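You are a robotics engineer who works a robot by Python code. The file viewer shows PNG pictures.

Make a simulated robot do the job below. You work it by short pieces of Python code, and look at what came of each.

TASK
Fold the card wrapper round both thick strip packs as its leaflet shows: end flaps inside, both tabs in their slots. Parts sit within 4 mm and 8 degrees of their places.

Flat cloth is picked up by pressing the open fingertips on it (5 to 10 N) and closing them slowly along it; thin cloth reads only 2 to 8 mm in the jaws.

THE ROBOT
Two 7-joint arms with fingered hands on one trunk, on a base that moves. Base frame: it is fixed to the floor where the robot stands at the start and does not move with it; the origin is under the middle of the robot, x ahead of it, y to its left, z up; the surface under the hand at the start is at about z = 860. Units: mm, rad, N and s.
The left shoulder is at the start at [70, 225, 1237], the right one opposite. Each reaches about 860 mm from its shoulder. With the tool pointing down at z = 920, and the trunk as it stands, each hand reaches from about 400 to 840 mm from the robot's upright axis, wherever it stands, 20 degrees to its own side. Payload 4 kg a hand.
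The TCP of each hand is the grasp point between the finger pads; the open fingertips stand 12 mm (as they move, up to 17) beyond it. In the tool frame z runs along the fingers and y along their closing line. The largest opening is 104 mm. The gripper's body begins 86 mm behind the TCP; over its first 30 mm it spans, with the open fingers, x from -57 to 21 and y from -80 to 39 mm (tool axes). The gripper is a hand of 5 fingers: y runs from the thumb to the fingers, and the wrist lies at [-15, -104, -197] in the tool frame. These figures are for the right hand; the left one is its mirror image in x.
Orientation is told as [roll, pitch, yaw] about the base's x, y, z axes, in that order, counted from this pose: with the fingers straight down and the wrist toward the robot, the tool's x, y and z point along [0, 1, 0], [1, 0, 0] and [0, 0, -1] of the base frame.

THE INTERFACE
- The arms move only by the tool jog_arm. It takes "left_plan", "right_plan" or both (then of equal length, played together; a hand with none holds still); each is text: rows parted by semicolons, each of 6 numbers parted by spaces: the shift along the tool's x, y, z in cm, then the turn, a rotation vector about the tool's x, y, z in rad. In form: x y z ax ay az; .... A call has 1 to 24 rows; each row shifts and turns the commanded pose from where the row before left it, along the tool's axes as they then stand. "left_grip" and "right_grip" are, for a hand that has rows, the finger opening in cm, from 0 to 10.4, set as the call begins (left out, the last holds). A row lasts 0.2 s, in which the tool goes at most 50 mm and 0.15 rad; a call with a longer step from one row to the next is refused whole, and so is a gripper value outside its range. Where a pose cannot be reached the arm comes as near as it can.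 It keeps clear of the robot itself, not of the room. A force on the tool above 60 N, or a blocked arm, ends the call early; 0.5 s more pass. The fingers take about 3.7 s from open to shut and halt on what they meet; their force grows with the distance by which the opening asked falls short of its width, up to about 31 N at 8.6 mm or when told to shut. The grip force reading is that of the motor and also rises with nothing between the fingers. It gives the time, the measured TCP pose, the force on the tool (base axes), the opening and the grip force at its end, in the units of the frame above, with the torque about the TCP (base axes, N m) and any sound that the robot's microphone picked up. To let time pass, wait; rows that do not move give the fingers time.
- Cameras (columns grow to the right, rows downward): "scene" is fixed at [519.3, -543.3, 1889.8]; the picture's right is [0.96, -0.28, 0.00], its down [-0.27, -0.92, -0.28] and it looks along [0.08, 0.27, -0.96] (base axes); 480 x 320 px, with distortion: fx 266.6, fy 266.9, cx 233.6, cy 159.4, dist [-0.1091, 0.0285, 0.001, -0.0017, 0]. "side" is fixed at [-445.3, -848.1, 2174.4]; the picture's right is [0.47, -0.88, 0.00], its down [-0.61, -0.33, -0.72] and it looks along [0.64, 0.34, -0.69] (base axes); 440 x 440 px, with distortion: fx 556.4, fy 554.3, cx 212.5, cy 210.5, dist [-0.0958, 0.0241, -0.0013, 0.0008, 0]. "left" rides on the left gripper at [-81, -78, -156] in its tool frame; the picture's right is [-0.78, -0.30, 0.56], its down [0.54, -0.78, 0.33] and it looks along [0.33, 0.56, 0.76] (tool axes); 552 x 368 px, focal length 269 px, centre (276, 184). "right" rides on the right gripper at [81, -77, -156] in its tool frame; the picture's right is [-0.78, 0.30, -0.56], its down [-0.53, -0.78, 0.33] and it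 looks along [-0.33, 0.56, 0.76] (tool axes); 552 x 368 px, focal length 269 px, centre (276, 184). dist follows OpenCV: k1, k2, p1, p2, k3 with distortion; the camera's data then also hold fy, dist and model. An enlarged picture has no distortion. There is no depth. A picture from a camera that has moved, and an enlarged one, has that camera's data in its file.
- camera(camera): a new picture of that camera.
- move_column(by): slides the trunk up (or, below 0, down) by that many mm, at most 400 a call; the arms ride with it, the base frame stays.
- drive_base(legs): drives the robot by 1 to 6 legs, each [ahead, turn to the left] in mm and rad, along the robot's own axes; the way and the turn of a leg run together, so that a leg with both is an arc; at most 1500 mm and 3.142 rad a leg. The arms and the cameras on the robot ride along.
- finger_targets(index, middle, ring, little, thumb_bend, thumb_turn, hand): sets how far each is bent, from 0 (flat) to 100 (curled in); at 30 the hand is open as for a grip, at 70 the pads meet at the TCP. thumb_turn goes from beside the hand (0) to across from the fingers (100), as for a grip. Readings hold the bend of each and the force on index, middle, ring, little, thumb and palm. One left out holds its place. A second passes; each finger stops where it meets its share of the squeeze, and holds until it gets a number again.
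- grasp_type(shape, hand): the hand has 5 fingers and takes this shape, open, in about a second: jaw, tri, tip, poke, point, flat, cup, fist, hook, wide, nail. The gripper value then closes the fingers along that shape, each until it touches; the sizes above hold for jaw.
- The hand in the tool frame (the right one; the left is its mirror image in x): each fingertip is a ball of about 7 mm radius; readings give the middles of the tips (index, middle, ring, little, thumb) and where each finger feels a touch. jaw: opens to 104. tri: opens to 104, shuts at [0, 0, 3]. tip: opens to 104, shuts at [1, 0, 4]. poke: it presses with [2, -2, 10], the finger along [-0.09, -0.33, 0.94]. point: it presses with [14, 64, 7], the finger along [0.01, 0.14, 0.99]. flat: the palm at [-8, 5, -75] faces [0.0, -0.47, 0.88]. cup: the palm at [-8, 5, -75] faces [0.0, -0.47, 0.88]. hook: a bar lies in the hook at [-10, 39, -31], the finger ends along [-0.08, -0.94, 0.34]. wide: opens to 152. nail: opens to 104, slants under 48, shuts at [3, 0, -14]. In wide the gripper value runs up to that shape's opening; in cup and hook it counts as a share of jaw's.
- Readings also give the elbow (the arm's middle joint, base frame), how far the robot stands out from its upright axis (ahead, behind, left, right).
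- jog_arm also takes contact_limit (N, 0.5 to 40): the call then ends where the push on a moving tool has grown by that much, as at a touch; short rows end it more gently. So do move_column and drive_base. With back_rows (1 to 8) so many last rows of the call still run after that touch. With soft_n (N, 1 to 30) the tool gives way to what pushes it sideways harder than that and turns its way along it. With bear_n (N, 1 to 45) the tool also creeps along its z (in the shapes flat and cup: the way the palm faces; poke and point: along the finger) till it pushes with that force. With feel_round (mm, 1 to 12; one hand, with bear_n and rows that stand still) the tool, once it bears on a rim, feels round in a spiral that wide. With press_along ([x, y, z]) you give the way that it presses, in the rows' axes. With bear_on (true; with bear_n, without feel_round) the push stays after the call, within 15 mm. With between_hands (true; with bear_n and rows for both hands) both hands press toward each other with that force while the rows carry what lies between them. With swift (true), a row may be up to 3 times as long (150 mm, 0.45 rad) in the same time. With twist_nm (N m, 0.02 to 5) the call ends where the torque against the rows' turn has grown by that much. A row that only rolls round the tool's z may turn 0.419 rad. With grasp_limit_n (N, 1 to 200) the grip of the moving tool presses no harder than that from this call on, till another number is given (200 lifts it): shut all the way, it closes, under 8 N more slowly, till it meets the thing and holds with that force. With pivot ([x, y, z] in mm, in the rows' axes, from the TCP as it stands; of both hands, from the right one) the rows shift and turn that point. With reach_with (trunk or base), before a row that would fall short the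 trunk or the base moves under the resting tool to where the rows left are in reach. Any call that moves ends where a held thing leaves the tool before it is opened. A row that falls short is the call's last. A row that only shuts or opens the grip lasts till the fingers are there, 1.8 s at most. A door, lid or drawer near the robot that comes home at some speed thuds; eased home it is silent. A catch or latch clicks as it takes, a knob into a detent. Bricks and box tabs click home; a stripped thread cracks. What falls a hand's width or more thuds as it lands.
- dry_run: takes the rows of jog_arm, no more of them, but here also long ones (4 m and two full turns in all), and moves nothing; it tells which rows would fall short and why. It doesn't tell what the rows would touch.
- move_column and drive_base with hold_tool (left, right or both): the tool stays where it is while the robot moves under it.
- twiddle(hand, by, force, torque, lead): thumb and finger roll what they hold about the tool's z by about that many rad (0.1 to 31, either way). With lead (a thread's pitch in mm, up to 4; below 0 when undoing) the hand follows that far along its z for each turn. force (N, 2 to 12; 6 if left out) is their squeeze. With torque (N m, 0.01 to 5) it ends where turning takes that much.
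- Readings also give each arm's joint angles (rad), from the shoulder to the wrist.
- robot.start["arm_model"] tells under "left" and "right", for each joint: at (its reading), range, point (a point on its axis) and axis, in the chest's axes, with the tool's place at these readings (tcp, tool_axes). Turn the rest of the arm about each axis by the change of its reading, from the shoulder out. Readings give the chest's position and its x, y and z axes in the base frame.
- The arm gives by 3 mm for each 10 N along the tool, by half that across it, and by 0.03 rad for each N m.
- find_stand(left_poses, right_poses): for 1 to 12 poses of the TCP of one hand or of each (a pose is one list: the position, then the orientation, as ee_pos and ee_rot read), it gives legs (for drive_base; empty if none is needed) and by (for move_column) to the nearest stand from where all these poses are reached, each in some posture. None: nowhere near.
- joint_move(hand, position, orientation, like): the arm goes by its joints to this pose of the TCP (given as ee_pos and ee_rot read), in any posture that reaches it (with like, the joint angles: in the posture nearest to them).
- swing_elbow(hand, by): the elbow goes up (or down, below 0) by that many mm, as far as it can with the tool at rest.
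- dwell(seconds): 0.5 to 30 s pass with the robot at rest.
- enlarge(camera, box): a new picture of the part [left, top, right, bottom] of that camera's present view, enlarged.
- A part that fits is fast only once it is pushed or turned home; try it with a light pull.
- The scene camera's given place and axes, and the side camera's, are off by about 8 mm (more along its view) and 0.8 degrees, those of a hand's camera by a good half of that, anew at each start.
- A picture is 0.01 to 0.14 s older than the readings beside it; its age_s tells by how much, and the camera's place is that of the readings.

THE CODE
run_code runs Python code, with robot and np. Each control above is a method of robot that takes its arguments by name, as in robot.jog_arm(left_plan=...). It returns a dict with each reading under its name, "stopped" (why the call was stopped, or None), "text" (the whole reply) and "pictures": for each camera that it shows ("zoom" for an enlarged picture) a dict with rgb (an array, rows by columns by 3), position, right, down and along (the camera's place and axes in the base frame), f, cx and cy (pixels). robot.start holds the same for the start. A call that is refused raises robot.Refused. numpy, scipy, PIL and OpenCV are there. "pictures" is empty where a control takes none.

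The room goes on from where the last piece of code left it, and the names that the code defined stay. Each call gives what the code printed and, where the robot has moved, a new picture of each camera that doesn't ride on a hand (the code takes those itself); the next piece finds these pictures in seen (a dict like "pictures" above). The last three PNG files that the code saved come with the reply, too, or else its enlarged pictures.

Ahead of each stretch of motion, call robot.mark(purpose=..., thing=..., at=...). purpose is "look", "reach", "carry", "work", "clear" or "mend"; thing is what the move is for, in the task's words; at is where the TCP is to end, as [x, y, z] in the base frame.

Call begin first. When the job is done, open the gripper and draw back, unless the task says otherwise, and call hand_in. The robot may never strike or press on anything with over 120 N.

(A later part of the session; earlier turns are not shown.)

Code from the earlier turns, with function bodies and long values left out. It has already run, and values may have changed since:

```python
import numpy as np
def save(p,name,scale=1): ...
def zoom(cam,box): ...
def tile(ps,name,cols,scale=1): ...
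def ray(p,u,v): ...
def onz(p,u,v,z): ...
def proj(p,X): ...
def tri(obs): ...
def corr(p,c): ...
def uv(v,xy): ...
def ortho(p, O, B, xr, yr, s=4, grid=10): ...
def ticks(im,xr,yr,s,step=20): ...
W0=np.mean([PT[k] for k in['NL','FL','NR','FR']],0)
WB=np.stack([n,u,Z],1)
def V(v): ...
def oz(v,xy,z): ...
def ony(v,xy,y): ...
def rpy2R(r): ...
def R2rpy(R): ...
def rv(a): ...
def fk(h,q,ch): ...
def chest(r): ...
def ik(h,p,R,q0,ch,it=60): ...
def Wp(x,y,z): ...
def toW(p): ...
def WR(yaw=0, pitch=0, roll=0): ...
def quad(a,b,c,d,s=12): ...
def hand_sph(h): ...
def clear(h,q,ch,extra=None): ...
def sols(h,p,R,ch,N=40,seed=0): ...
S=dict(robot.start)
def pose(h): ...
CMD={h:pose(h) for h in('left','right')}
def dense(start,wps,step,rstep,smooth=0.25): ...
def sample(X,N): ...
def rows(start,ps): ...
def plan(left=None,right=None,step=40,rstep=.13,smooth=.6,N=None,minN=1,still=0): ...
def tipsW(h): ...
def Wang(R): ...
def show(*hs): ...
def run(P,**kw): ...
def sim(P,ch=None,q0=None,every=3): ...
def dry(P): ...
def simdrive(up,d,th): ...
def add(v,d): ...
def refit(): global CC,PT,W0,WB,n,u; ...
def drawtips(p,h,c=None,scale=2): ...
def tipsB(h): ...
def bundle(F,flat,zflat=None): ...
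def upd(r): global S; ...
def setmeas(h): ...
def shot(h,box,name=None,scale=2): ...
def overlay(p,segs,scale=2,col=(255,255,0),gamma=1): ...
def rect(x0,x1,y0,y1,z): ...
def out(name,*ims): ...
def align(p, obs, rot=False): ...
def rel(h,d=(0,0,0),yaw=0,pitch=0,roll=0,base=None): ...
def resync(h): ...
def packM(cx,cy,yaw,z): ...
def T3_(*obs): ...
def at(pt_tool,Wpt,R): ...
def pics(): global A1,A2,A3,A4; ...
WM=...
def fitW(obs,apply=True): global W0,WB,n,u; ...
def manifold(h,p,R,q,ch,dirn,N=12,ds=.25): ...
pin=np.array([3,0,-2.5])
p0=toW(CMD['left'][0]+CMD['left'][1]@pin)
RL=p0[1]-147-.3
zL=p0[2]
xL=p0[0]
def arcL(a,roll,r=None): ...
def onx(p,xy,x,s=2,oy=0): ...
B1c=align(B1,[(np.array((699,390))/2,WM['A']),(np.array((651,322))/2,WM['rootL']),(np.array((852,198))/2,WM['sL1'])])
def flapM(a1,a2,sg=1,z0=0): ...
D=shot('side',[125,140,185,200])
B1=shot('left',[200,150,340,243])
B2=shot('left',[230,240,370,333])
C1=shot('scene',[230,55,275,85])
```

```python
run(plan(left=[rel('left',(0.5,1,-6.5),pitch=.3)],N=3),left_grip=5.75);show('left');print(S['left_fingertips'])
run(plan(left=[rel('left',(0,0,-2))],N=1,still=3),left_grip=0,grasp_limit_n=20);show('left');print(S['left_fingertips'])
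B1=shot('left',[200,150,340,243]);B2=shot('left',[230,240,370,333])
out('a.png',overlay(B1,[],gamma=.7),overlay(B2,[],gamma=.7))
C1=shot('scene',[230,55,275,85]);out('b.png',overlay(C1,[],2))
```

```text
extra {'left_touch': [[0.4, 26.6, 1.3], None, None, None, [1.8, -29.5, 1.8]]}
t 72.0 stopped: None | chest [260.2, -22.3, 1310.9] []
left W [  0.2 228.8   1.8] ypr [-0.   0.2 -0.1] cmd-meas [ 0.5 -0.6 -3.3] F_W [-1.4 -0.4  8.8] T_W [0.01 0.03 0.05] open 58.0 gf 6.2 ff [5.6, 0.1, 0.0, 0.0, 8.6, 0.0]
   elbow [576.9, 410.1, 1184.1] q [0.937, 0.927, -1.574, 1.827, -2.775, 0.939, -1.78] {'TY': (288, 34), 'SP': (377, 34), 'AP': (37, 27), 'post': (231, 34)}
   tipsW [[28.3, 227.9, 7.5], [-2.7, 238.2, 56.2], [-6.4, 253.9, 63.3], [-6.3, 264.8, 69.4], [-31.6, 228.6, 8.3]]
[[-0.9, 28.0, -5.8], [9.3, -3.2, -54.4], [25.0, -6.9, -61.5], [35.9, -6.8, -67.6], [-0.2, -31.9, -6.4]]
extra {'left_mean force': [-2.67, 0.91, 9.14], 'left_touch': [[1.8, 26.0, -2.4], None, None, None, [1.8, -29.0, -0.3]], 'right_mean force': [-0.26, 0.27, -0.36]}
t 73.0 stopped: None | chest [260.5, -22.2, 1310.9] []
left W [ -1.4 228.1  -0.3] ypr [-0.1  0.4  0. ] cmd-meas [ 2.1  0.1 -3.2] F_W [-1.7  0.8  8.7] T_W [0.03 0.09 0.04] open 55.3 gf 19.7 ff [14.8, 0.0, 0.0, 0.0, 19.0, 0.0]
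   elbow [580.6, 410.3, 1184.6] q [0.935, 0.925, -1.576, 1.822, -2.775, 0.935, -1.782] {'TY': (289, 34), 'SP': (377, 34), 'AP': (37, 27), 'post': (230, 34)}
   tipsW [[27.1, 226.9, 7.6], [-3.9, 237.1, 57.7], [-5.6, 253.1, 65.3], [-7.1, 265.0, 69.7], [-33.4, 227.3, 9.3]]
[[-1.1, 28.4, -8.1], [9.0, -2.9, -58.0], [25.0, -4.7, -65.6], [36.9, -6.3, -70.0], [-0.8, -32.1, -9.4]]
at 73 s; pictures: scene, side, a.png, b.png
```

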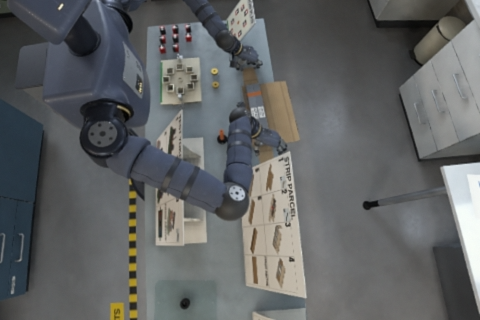

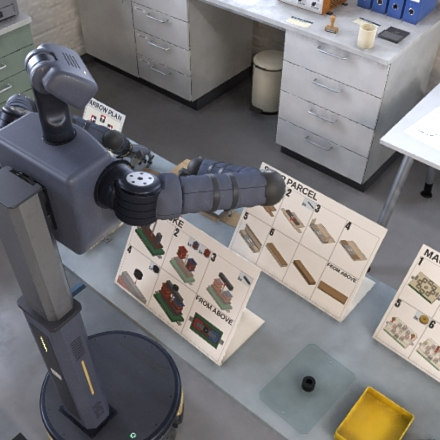

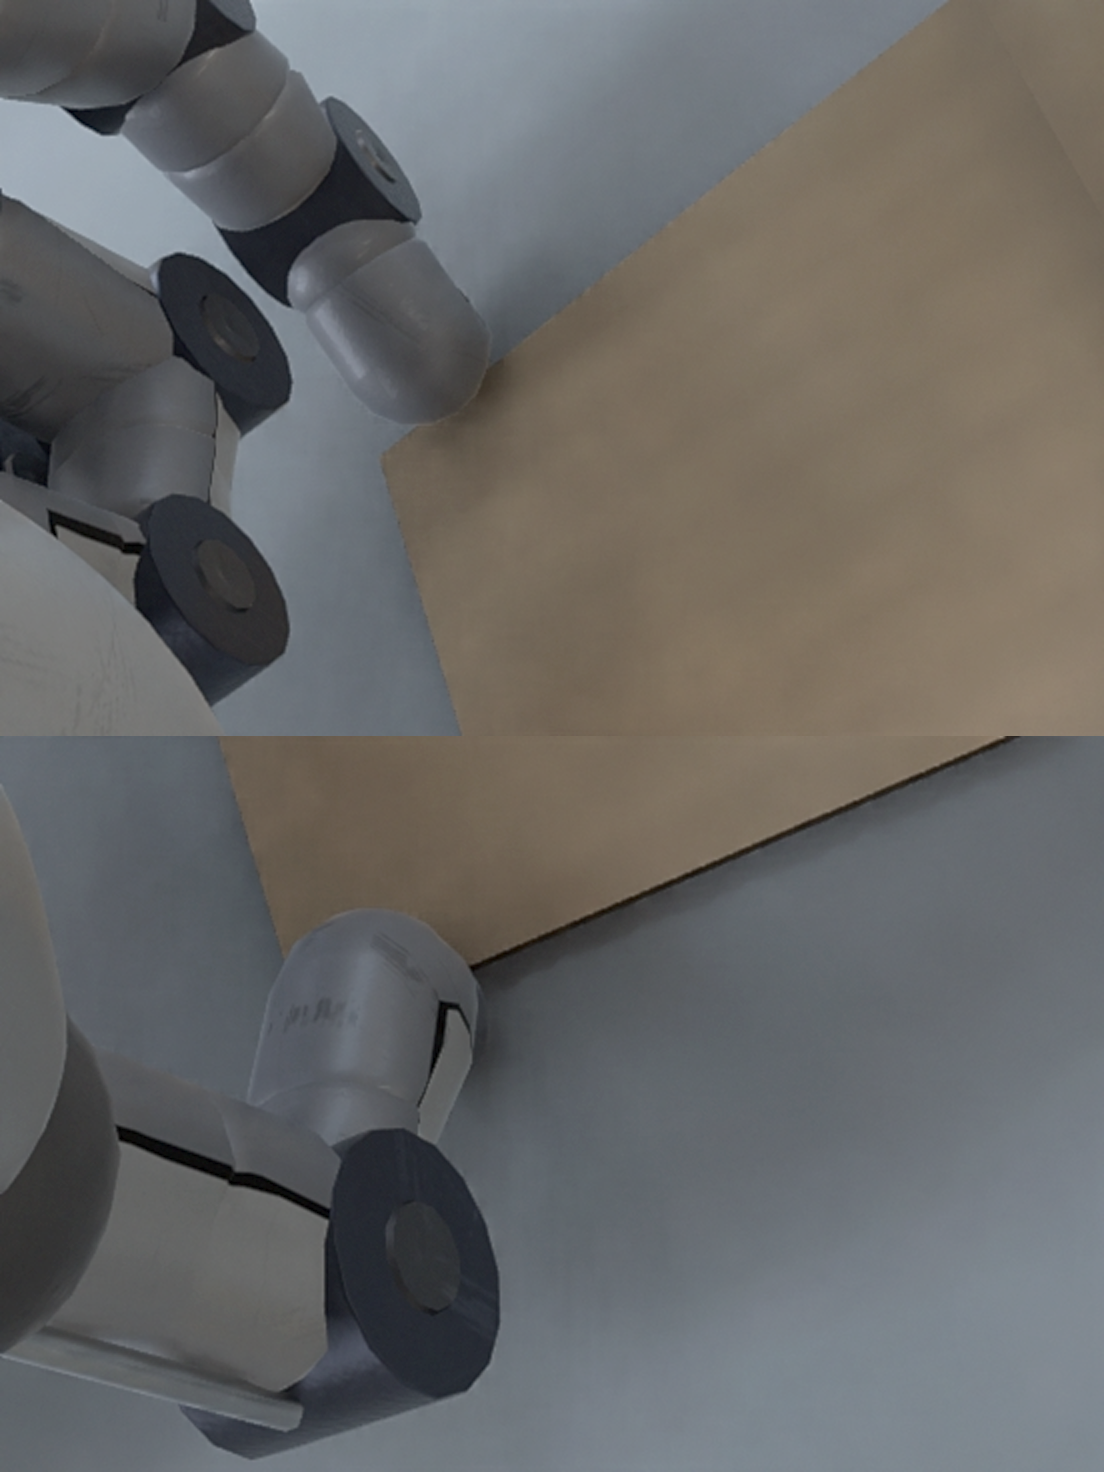

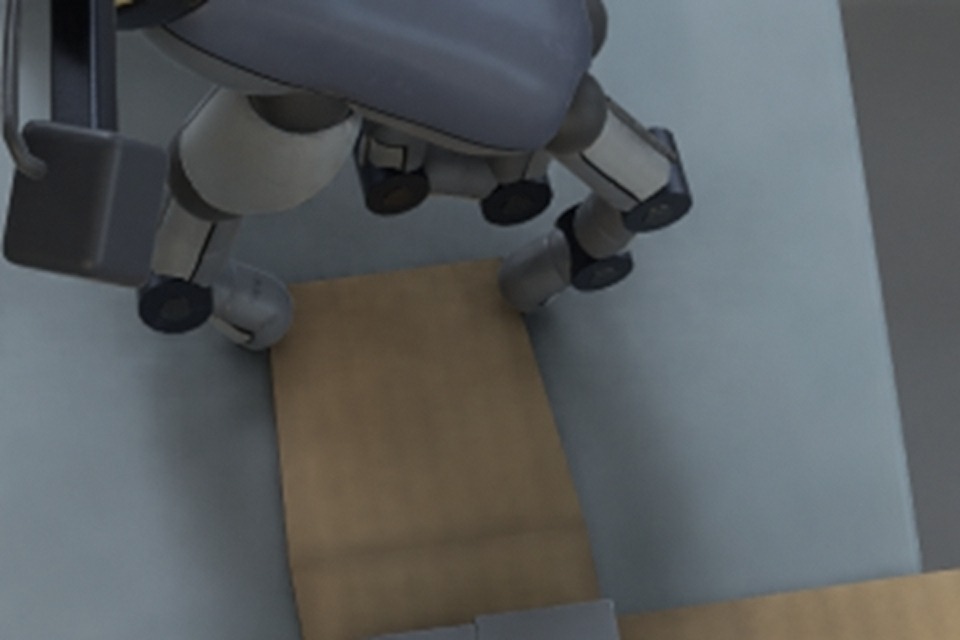

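```python
pin=np.array([2,0,-2.]);RL=230.3-147-.5;zL=1.5;xL=-.3
robot.mark(purpose='work',thing='left end flap',at=arcL(90,55)[0].tolist())
run({'left':[arcL(a,a) for a in(1,5,11,18)]});show('left');print(S['left_fingertips'])
B1=shot('left',[200,120,552,355]);C1=shot('scene',[215,45,290,95]);out('a.png',overlay(B1,flapM(18,0,z0=1),gamma=.7),overlay(C1,flapM(18,0),2.3))
```

```text
extra {'left_touch': [[2.3, 27.0, -0.3], None, None, None, [1.8, -28.1, -0.3]]}
t 74.8 stopped: None | chest [260.8, -20.5, 1310.9] []
left W [ -0.6 224.9  23.5] ypr [ 0.   0.2 18. ] cmd-meas [ 0.3 -0.4  1.1] F_W [-2.3  2.   0.8] T_W [-0.01  0.04  0.08] open 55.3 gf 19.7 ff [12.7, 0.0, 0.1, 0.0, 15.2, 0.0]
   elbow [608.1, 372.5, 1177.7] q [1.011, 0.785, -1.63, 1.864, -2.829, 1.346, -1.862] {'TY': (260, 34), 'SP': (327, 34), 'AP': (70, 27), 'post': (182, 34)}
   tipsW [[27.8, 221.3, 30.8], [-3.3, 215.4, 81.4], [-5.1, 228.3, 93.6], [-5.8, 238.0, 101.7], [-32.7, 221.1, 32.3]]
[[-1.1, 28.4, -8.1], [9.0, -2.9, -58.0], [25.0, -4.7, -65.6], [36.7, -5.4, -70.3], [-0.8, -32.1, -9.4]]
at 75 s; pictures: scene, side, a.png
```

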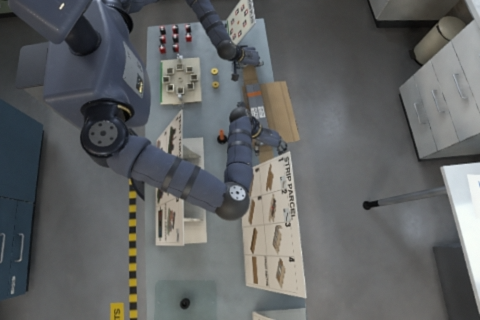

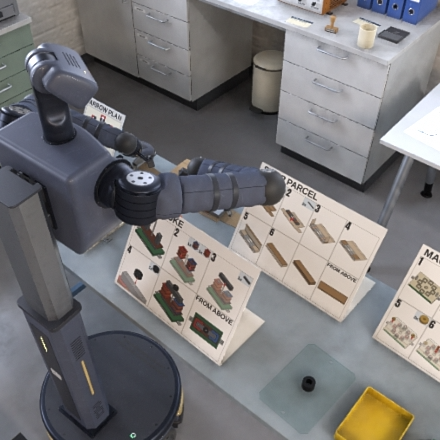

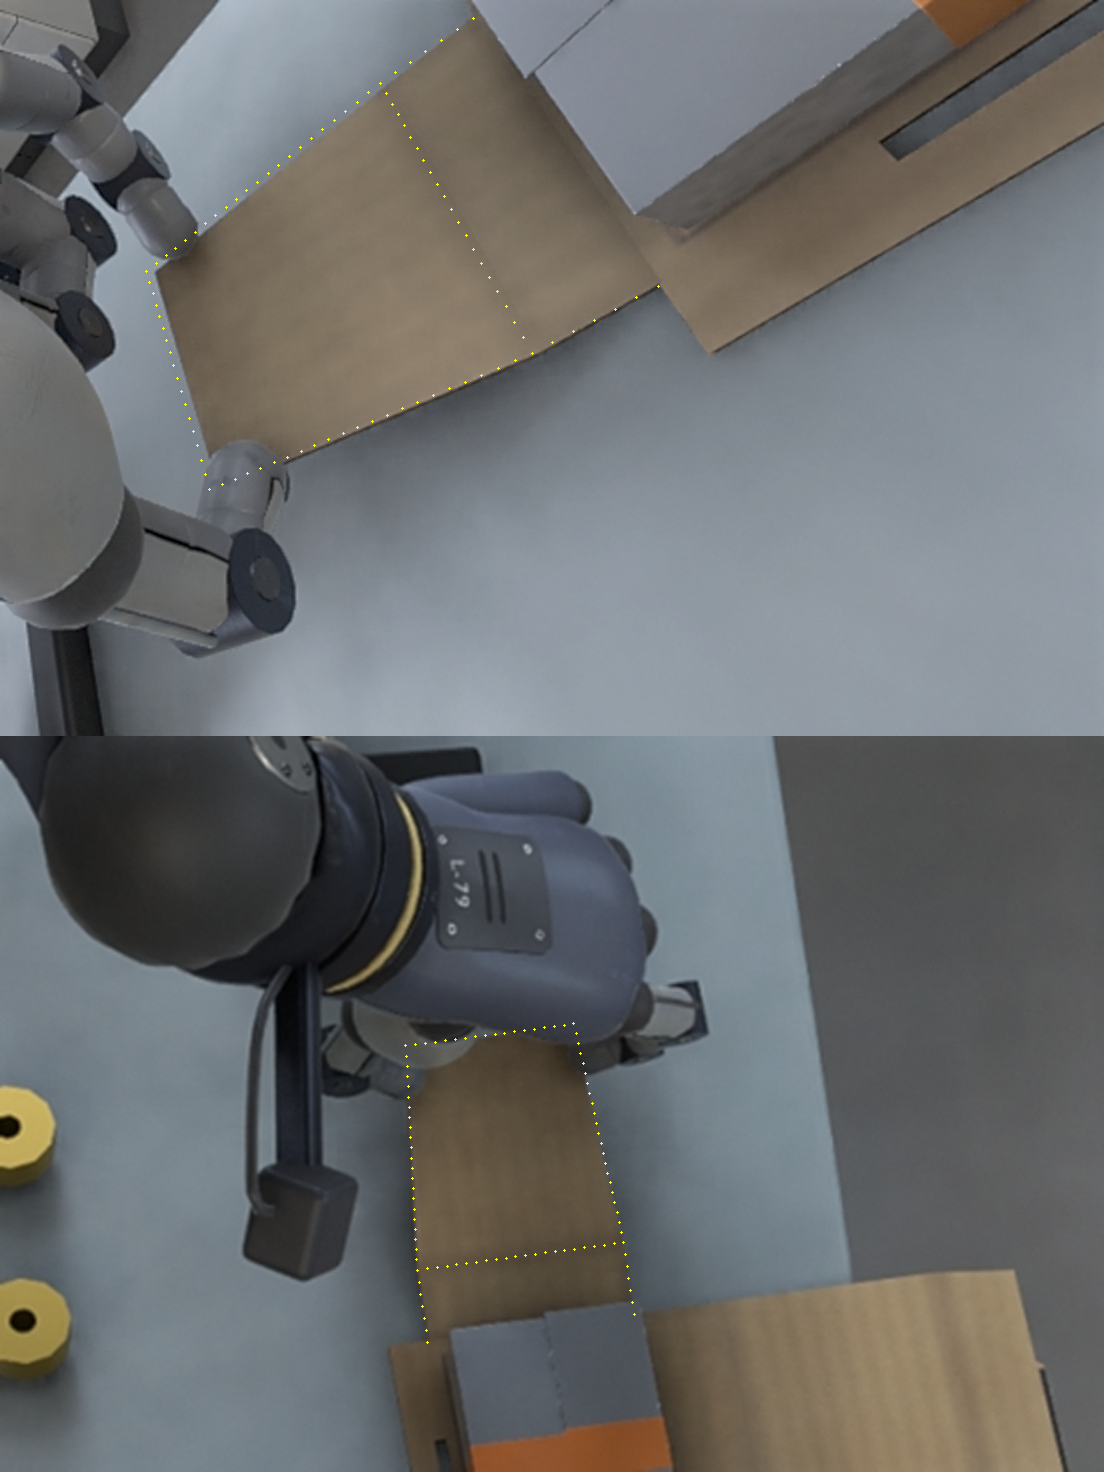

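```python
xL=-1.1;RL+=.5
P={'left':[arcL(a,r) for a,r in((25,25),(32,32),(39,39),(46,45),(53,50),(61,54),(70,57),(79,58),(88,58))]}
sim(P,every=2);dry(P)
run(P);show('left');print(S['left_fingertips'])
B1=shot('left',[200,120,552,355]);C1=shot('scene',[215,45,290,95]);out('a.png',overlay(B1,flapM(88,0,z0=1),gamma=.7),overlay(C1,flapM(88,0),2.3))
```

```text
left 0 [ -1. 222.  34.] [ 1.04  0.71 -1.67  1.86 -2.84  1.49 -1.89] 0.0 [ 621.  352. 1177.] {'TY': (245, 24), 'SP': (307, 34), 'AP': (81, 29), 'post': (163, 34)}
left 2 [ -1. 211.  51.] [ 1.11  0.55 -1.77  1.79 -2.84  1.73 -1.94] 0.0 [ 647.  303. 1179.] {'TY': (208, 24), 'SP': (272, 34), 'AP': (108, 29), 'post': (129, 34)}
left 4 [ -1. 197.  65.] [ 1.14  0.42 -1.83  1.7  -2.84  1.9  -2.  ] 0.0 [ 660.  259. 1177.] {'TY': (185, 24), 'SP': (245, 34), 'AP': (136, 29), 'post': (105, 34)}
left 6 [ -1. 176.  77.] [ 1.18  0.29 -1.89  1.62 -2.8   1.99 -2.02] 1.0 [ 669.  218. 1182.] {'TY': (170, 24), 'SP': (219, 34), 'AP': (164, 14), 'post': (85, 34)}
left 8 [ -1. 151.  82.] [ 1.25  0.18 -1.99  1.56 -2.66  1.99 -1.95] 0.3 [ 678.  182. 1201.] {'TY': (160, 24), 'SP': (193, 34), 'AP': (172, 11), 'post': (70, 34)}
['every row is in reach']
extra {'left_touch': [[3.4, 27.3, -1.2], None, None, None, [3.9, -27.6, -0.3]]}
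t 76.9 stopped: None | chest [260.6, -21.0, 1310.8] []
left W [ -2.  151.2  82.3] ypr [ 0.2  0.1 58. ] cmd-meas [ 0.9 -0.7 -0.3] F_W [-0.6  1.6  3.6] T_W [0.01 0.   0.03] open 55.4 gf 19.8 ff [12.9, 0.0, 0.0, 0.0, 13.6, 0.0]
   elbow [686.7, 168.5, 1225.9] q [1.346, 0.141, -2.112, 1.566, -2.524, 1.934, -1.85] {'TY': (160, 24), 'SP': (195, 34), 'AP': (187, 11), 'post': (70, 34)}
   tipsW [[28.0, 144.3, 85.2], [-4.8, 106.8, 120.6], [-6.7, 108.8, 138.2], [-7.4, 111.0, 150.6], [-32.8, 144.1, 87.1]]
[[-1.3, 30.0, -7.5], [9.0, -2.9, -58.0], [25.0, -4.7, -65.6], [36.7, -5.4, -70.3], [0.4, -30.8, -8.5]]
at 77 s; pictures: scene, side, a.png
```

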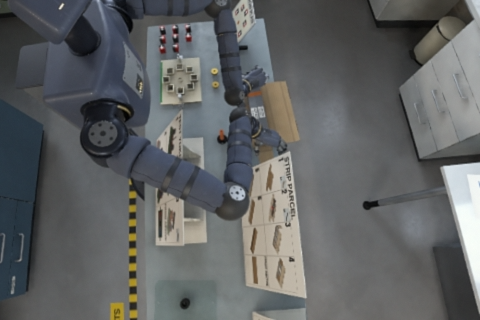

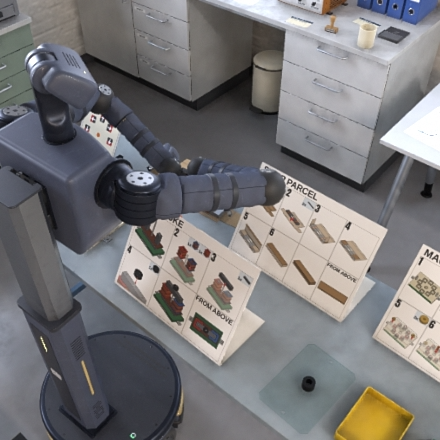

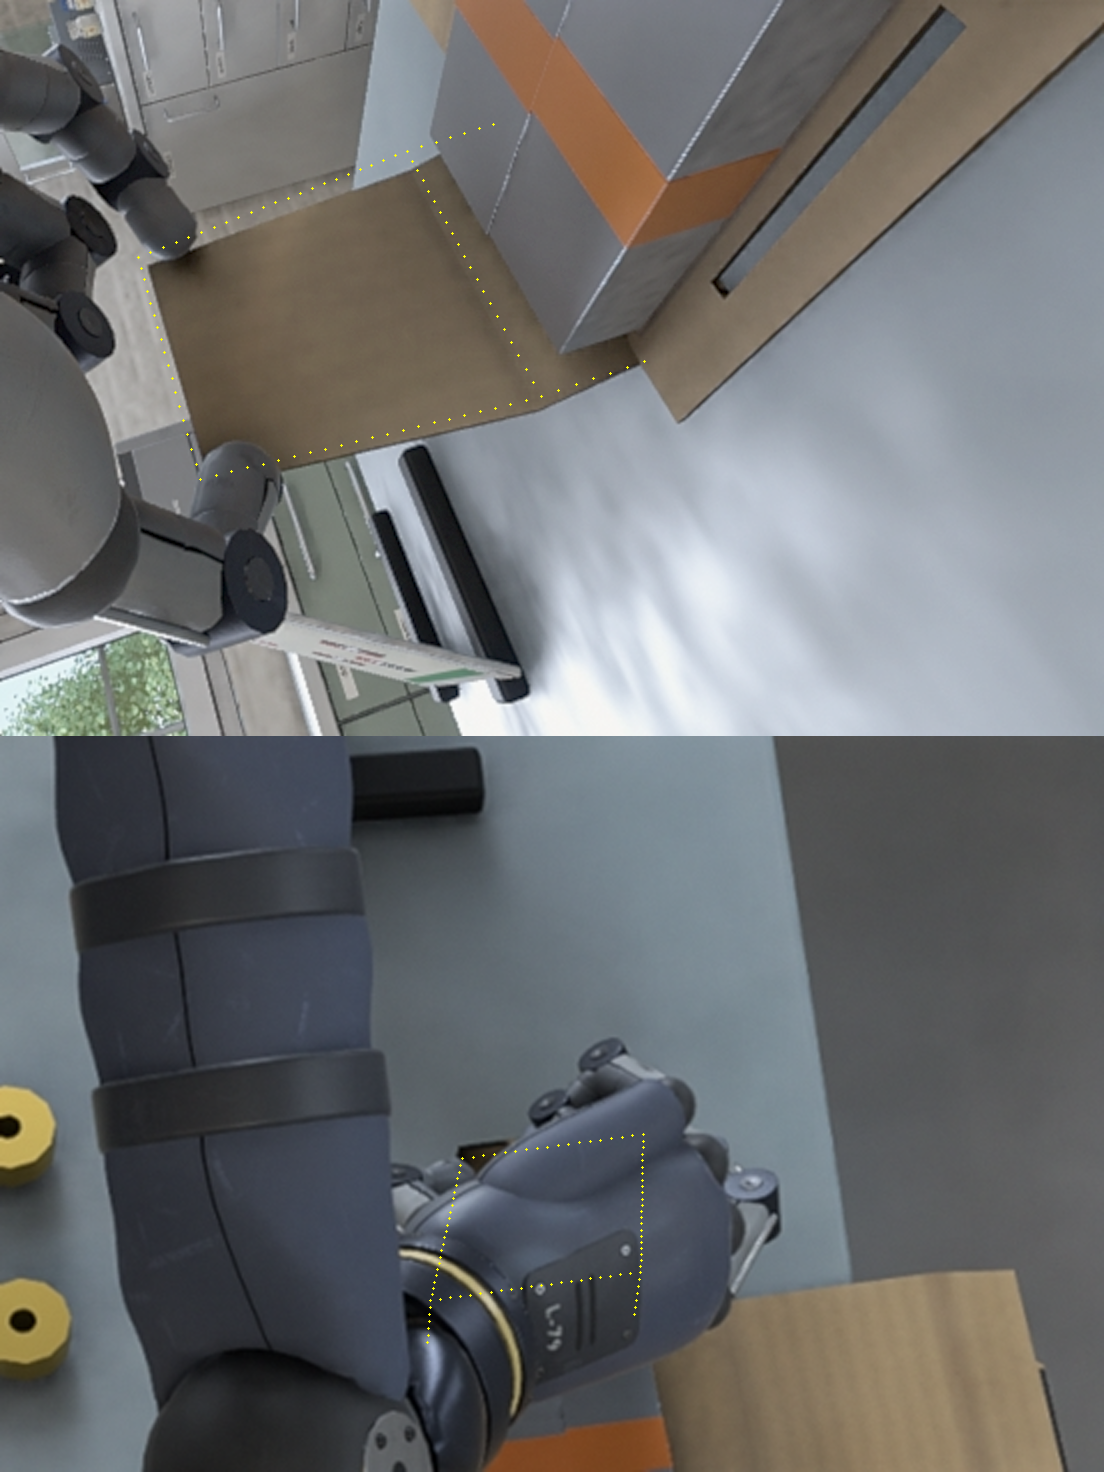

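```python
robot.mark(purpose='reach',thing='left end flap',at=Wp(0,205,60).tolist())
c=CMD['left']
run({'left':[c,c]+plan(left=[(Wp(0,158,108),WR(0,0,48)),(Wp(0,200,106),WR(0,0,12))])['left']},left_grip=6.6,grasp_limit_n=200);show('left');print(S['left_fingertips'])
B1=shot('left',[200,120,552,355]);C1=shot('scene',[215,45,290,95]);D=shot('side',[115,115,195,195]);out('a.png',overlay(B1,flapM(75,0,z0=1),gamma=.7),overlay(C1,flapM(75,0),2.3));out('b.png',overlay(D,flapM(75,0)))
```

```text
t 79.8 stopped: None | chest [260.9, -20.0, 1310.7] []
left W [ -0.6 200.4 103.6] ypr [-0.2 -0.2 11.7] cmd-meas [ 0.6 -0.4  2.4] F_W [-0.3  0.7  0.6] T_W [-0.04 -0.01  0.  ] open 66.1 gf 0.0 ff [0.0, 0.0, 0.1, 0.1, 0.1, 0.0]
   elbow [642.5, 365.9, 1293.7] q [1.536, 0.777, -2.039, 2.03, -2.545, 1.253, -1.613] {'TY': (231, 34), 'SP': (330, 34), 'AP': (78, 29), 'post': (222, 34)}
   tipsW [[38.9, 199.9, 103.4], [-3.8, 199.3, 151.7], [-8.1, 213.7, 164.2], [-9.1, 223.0, 171.5], [-42.0, 200.2, 104.1]]
[[-0.4, 39.5, 0.2], [8.7, -3.1, -47.3], [25.3, -7.4, -56.7], [35.9, -8.4, -61.9], [-0.2, -41.4, -0.6]]
at 80 s; pictures: scene, side, a.png, b.png
```

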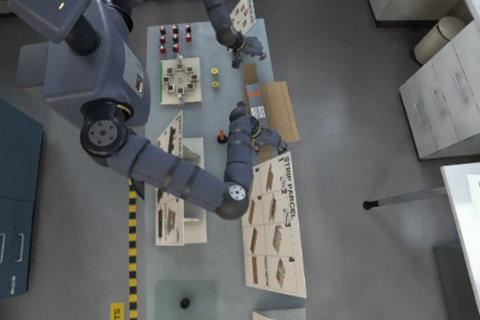

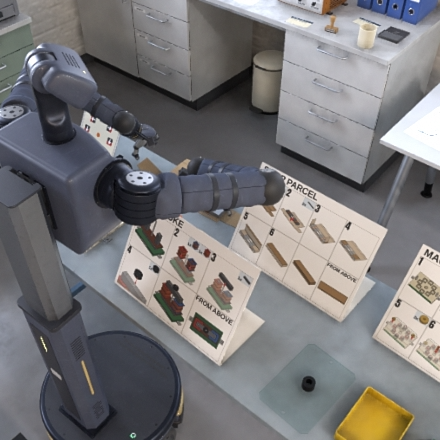

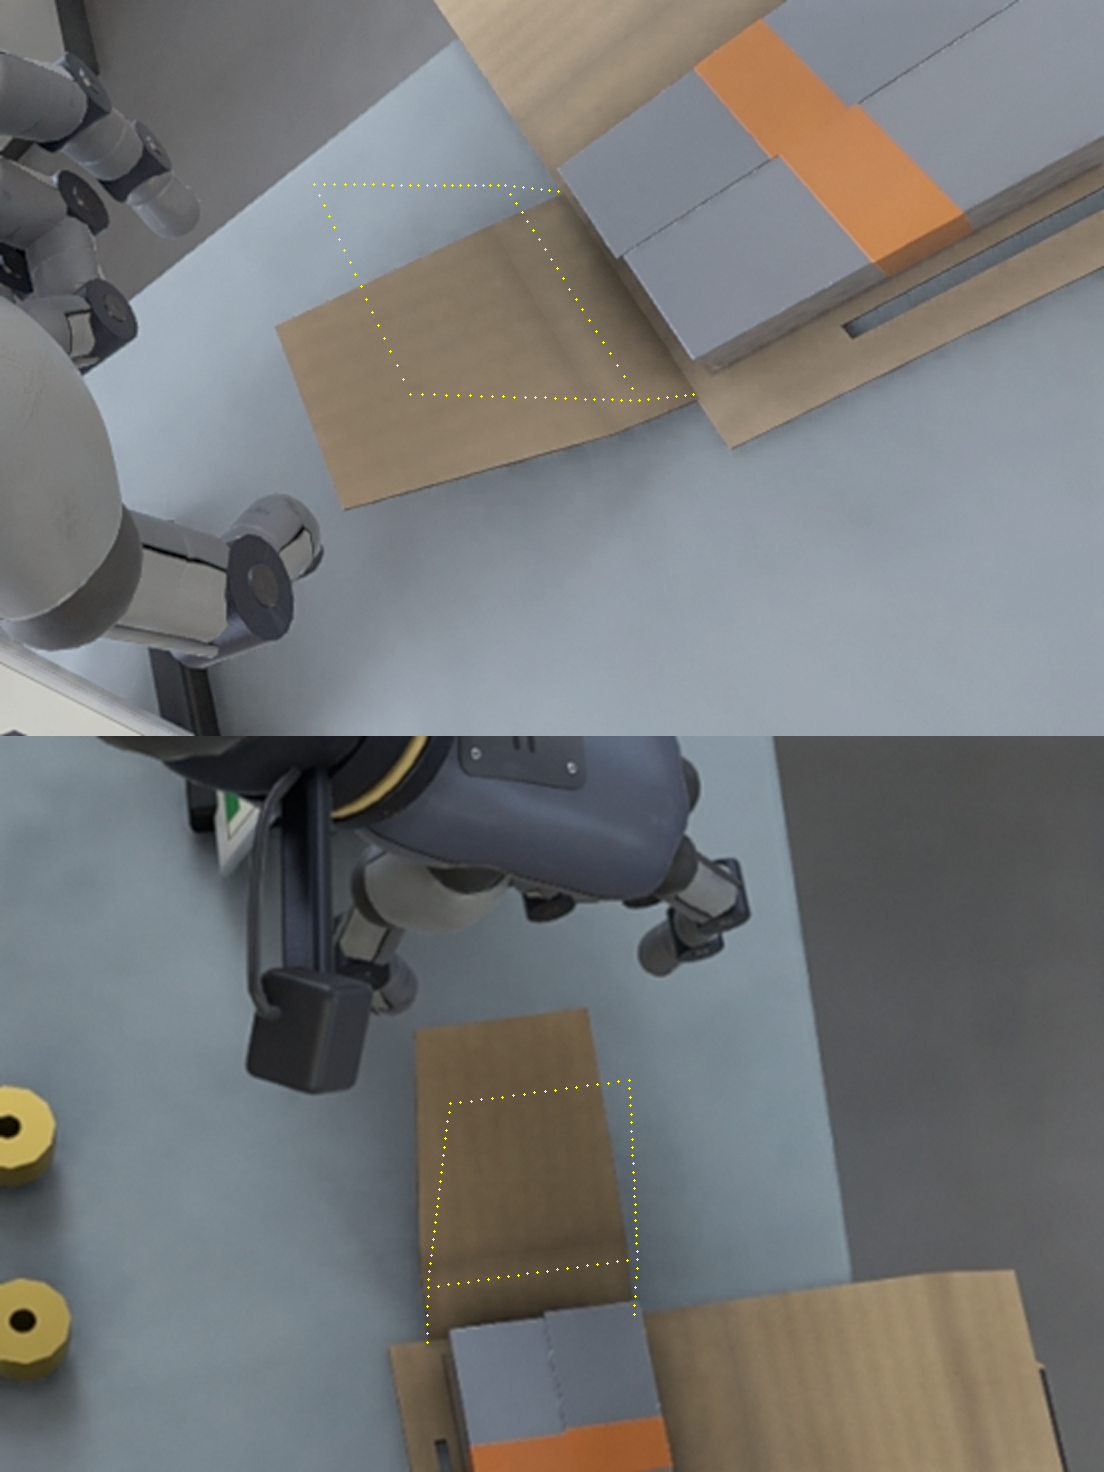

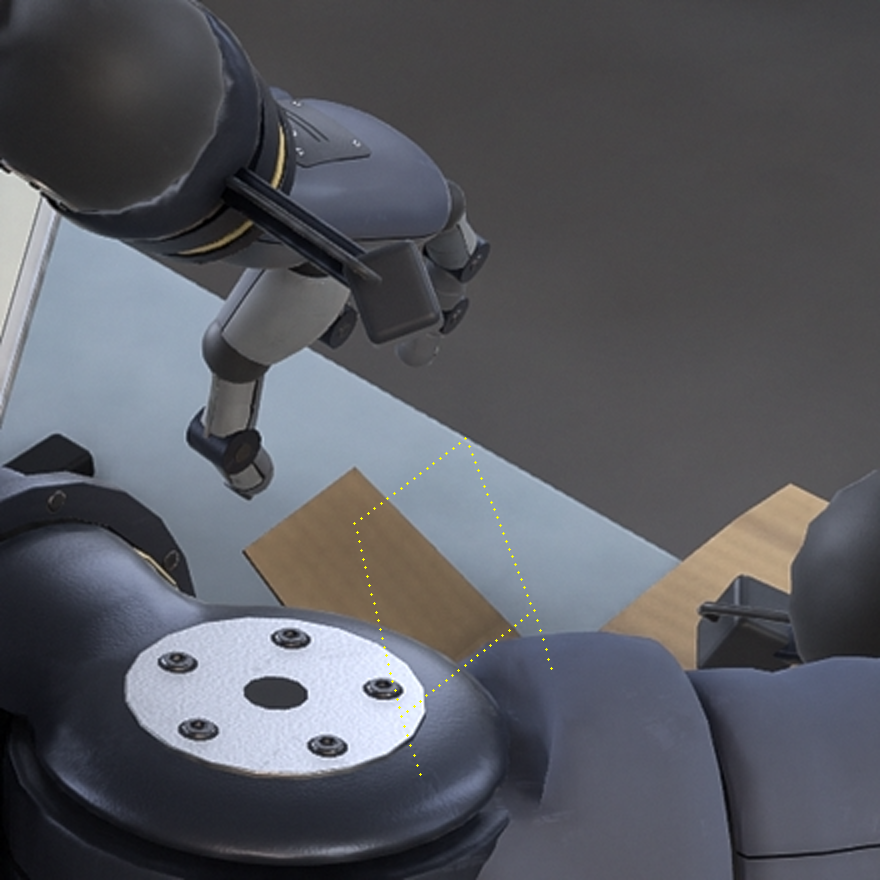

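```python
a=T3_((B1,(344,509),2,0),(C1,(415,1031),2.3,736),(D,(243,550),2,0))
b=T3_((B1,(275,326),2,0),(C1,(587,1008),2.3,736),(D,(354,467),2,0))
c=onx(B1,(615,433),-33.5);print(c,onx(B1,(697,401),-33.5))
m=(a+b)/2;print(np.degrees(np.arctan2(m[2],m[1]-147)),np.hypot(m[2],m[1]-147))
```

```text
[-27.9 223.1  53.6] [0.9, 0.8, 0.5]
[ 26.7 223.7  52.7] [0.7, 0.3, 0.5]
[-33.5   168.177   4.696] [-33.5   149.333  -8.086]
34.82319640607491 93.09463644596343
at 80 s; pictures: none, as the robot has not moved
```

```python
robot.mark(purpose='reach',thing='right end flap',at=Wp(-1,-231,2).tolist())
upd(robot.grasp_type(shape='nail',hand='right'))
Rr=WR(0,0,-23)
P=plan(right=[(Wp(-1,-228,16),Rr)],step=9);sim(P)
run(P,right_grip=6.1);show('right');print(S['right_fingertips'])
B1=shot('right',[90,130,420,350]);out('a.png',overlay(B1,flapM(0,0,-1),gamma=.7),drawtips(zoom('right',[160,150,430,330]),'right'))
```

```text
right 0 [  -1. -199.   64.] [ 1.34  0.61 -1.95  1.88  0.49 -1.47  1.42] 0.0 [ 533. -471. 1239.] {'TY': (89, 7), 'SP': (43, 27), 'AP': (363, 34), 'post': (101, 34)}
right 3 [  -1. -211.   43.] [ 1.31  0.64 -1.97  1.86  0.45 -1.41  1.43] 0.0 [ 525. -477. 1232.] {'TY': (84, 7), 'SP': (32, 27), 'AP': (376, 34), 'post': (85, 34)}
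right 6 [  -1. -224.   23.] [ 1.28  0.66 -1.99  1.82  0.4  -1.35  1.44] 0.0 [ 517. -481. 1224.] {'TY': (78, 8), 'SP': (24, 26), 'AP': (389, 34), 'post': (71, 34)}
right 7 [  -1. -228.   16.] [ 1.27  0.67 -1.99  1.81  0.39 -1.33  1.45] 0.0 [ 515. -483. 1222.] {'TY': (76, 8), 'SP': (19, 26), 'AP': (393, 34), 'post': (67, 34)}
t 82.9 stopped: None | chest [261.1, -21.0, 1310.4] []
right W [  -0.6 -228.2   14.8] ypr [  0.1  -0.1 -23. ] cmd-meas [-0.4  0.2  1.2] F_W [-0.7  1.   0.6] T_W [-0.01  0.01  0.01] open 60.8 gf 0.0 ff [0.0, 0.1, 0.0, 0.0, 0.0, 0.0]
   elbow [513.5, -481.8, 1222.2] q [1.265, 0.665, -1.995, 1.806, 0.389, -1.326, 1.447] {'TY': (75, 8), 'SP': (19, 26), 'AP': (393, 34), 'post': (66, 34)}
   tipsW [[36.5, -226.5, 18.8], [-3.8, -217.5, 61.4], [-7.9, -229.1, 76.0], [-7.8, -237.0, 86.0], [-39.0, -226.4, 19.0]]
[[-0.1, 37.1, -4.3], [-8.4, -3.2, -47.1], [-24.8, -7.3, -56.0], [-36.0, -7.3, -62.1], [0.0, -38.4, -4.6]]
[566.565 184.984]
[734.425 356.931]
[864.592 429.04 ]
[958.297 460.245]
[440.521 599.091]
at 83 s; pictures: scene, side, a.png
```

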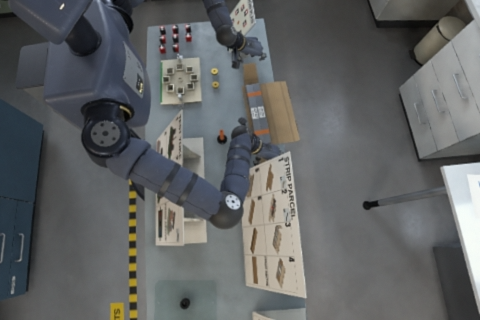

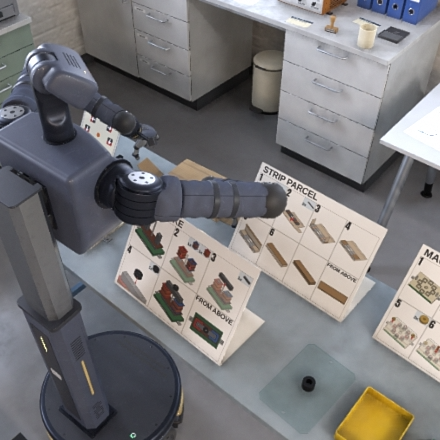

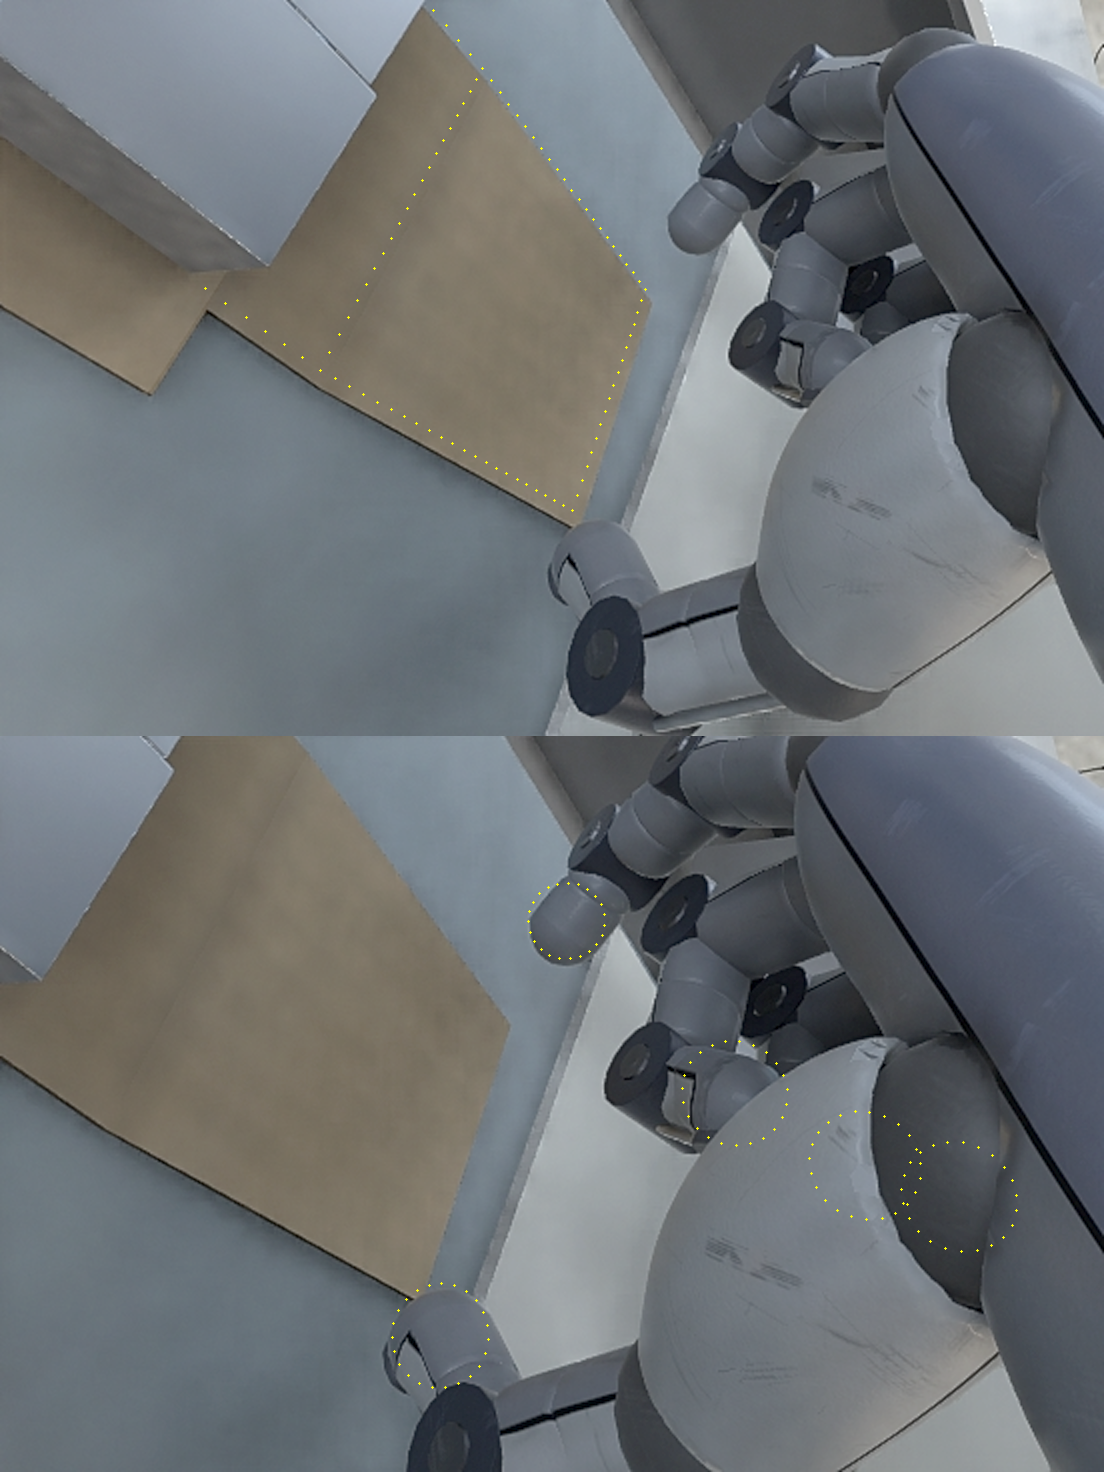

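```python
for xy in[(153,392),(207,310),(651,304),(580,529)]: print(toW(onz(B1,xy[0]/2,xy[1]/2,W0[2])).round(1),toW(onz(B1,xy[0]/2,xy[1]/2,W0[2]+2)).round(1))
run(plan(right=[(Wp(-3.2,-230,9),Rr),(Wp(-3.2,-230,-3),Rr)],step=2.5,smooth=.3),contact_limit=4);show('right');print(S['right_fingertips'])
B1=shot('right',[150,150,390,310]);out('a.png',overlay(B1,flapM(0,0,-1),gamma=.7))
```

```text
[ -48.5 -148.8    0. ] [ -48.9 -147.9    2. ]
[ -35.8 -149.     0. ] [ -36.4 -148.     2. ]
[  25.4 -243.8    0. ] [  23.7 -241.3    2. ]
[ -29.2 -244.3    0. ] [ -30.  -241.7    2. ]
extra {'right_touch': [None, None, None, None, [6.1, -39.6, 3.2]], 'stopped in row 6 (right hand)': "the force on the tool changed by as much as was asked; the commanded pose now lies on the row's line, as far along as the tool got"}
STOP stopped in row 6 (right hand): the force on the tool changed by as much as was asked; the commanded pose now lies on the row's line, as far along as the tool got
t 84.7 stopped: stopped in row 6 (right hand): the force on the tool changed by as much as was asked; the commanded pose now lies on the row's line, as far along as the tool got | chest [260.9, -20.7, 1310.4] []
right W [  -2.8 -230.7    5.7] ypr [  0.1  -0.1 -23. ] cmd-meas [0. 0. 0.] F_W [-1.2 -1.   1. ] T_W [0.01 0.03 0.02] open 60.8 gf 0.1 ff [0.1, 0.0, 0.0, 0.1, 0.7, 0.0]
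   elbow [509.6, -483.0, 1216.0] q [1.244, 0.667, -1.997, 1.794, 0.368, -1.314, 1.454] {'TY': (71, 8), 'SP': (17, 26), 'AP': (396, 34), 'post': (59, 34)}
   tipsW [[34.3, -229.0, 9.7], [-6.0, -220.0, 52.3], [-10.1, -231.6, 66.9], [-10.1, -239.6, 76.9], [-41.2, -229.0, 9.9]]
[[-0.1, 37.1, -4.3], [-8.4, -3.2, -47.1], [-24.8, -7.3, -56.0], [-36.0, -7.3, -62.1], [0.0, -38.4, -4.6]]
at 85 s; pictures: scene, side, a.png
```

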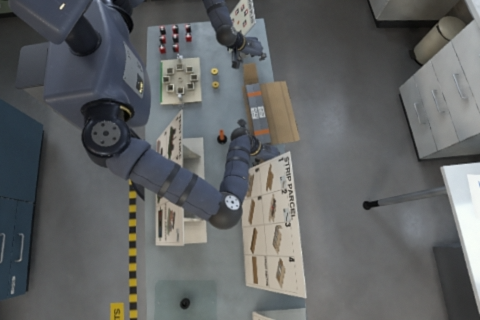

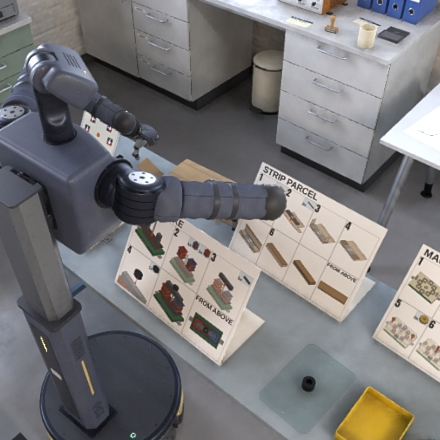

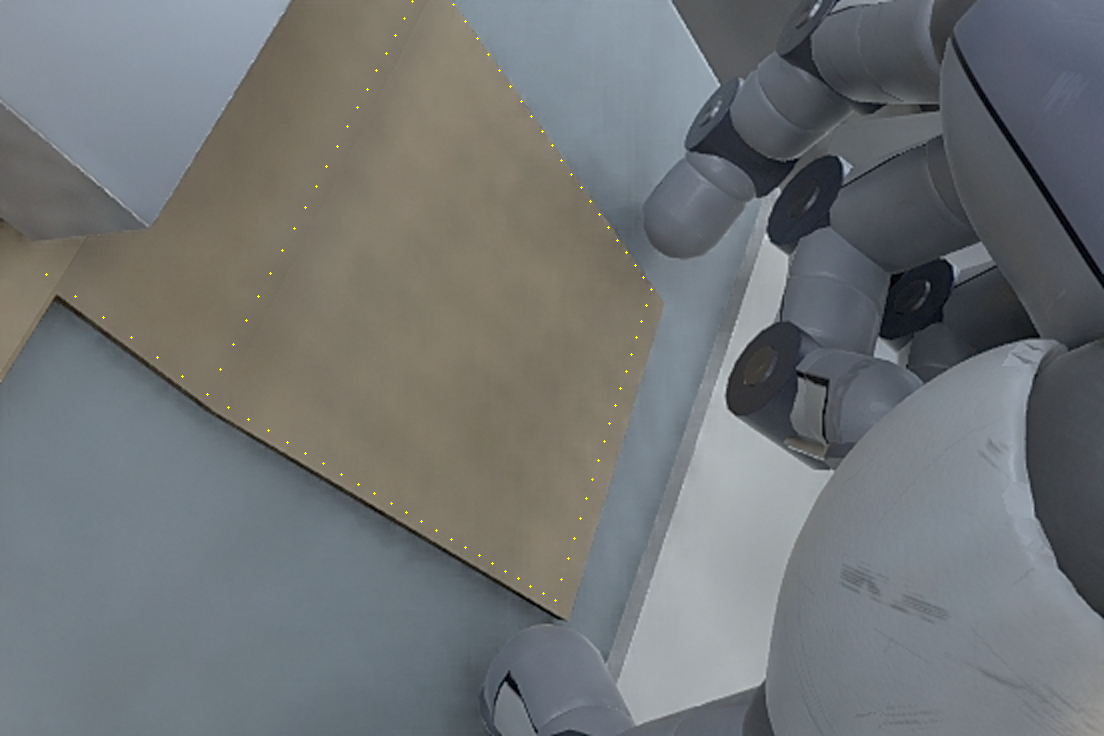

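```python
run(plan(right=[rel('right',(0.5,-2,-6.3),pitch=.4)],N=3),right_grip=5.75);show('right');print(S['right_fingertips'])
run(plan(right=[rel('right',(0,-.7,-2))],N=1,still=3),right_grip=0,grasp_limit_n=20);show('right');print(S['right_fingertips'])
B1=shot('right',[180,170,390,310]);out('a.png',overlay(B1,[],gamma=.7))
```

```text
extra {'right_touch': [[3.3, 33.2, -0.8], None, None, None, [6.1, -34.3, -1.3]]}
t 85.7 stopped: None | chest [260.0, -20.4, 1310.3] []
right W [  -3.7 -231.1    1.3] ypr [  0.4   0.1 -23. ] cmd-meas [ 1.3 -1.6 -1.9] F_W [-1.2 -0.4  5.3] T_W [ 0.   -0.15 -0.02] open 56.1 gf 0.1 ff [4.4, 0.1, 0.1, 0.1, 1.0, 0.0]
   elbow [513.9, -479.8, 1213.2] q [1.237, 0.663, -1.995, 1.78, 0.368, -1.304, 1.452] {'TY': (70, 8), 'SP': (17, 26), 'AP': (395, 34), 'post': (59, 34)}
   tipsW [[31.3, -228.1, 8.6], [-7.7, -220.7, 47.4], [-10.3, -232.5, 62.1], [-10.5, -240.0, 72.6], [-40.6, -227.2, 10.0]]
[[-0.3, 34.9, -8.0], [-8.4, -4.2, -46.5], [-25.0, -7.0, -55.4], [-36.0, -7.3, -62.1], [0.5, -37.0, -9.5]]
extra {'left_mean force': [0.1, -0.36, 0.07], 'right_mean force': [-1.16, 0.21, 1.8], 'right_touch': [[1.7, 28.9, -6.1], None, None, None, [4.9, -26.5, -5.8]]}
t 87.0 stopped: None | chest [260.0, -20.2, 1310.0] []
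right W [  -3.6 -232.4   -2. ] ypr [  0.6   0.5 -23. ] cmd-meas [ 1.3 -1.  -0.6] F_W [-2.4  0.4  2.7] T_W [ 0.07  0.09 -0.01] open 49.3 gf 20.0 ff [18.5, 0.1, 0.0, 0.0, 20.0, 0.1]
   elbow [512.7, -480.8, 1213.8] q [1.232, 0.661, -1.995, 1.77, 0.372, -1.295, 1.447] {'TY': (68, 8), 'SP': (16, 26), 'AP': (396, 34), 'post': (57, 34)}
   tipsW [[28.5, -226.0, 9.8], [-6.0, -219.7, 50.2], [-9.6, -232.1, 63.8], [-10.0, -239.8, 72.6], [-34.4, -226.9, 10.0]]
[[1.0, 32.0, -13.7], [-8.7, -3.0, -53.0], [-25.4, -6.8, -60.6], [-35.9, -7.4, -65.7], [0.7, -30.9, -12.9]]
at 87 s; pictures: scene, side, a.png
```

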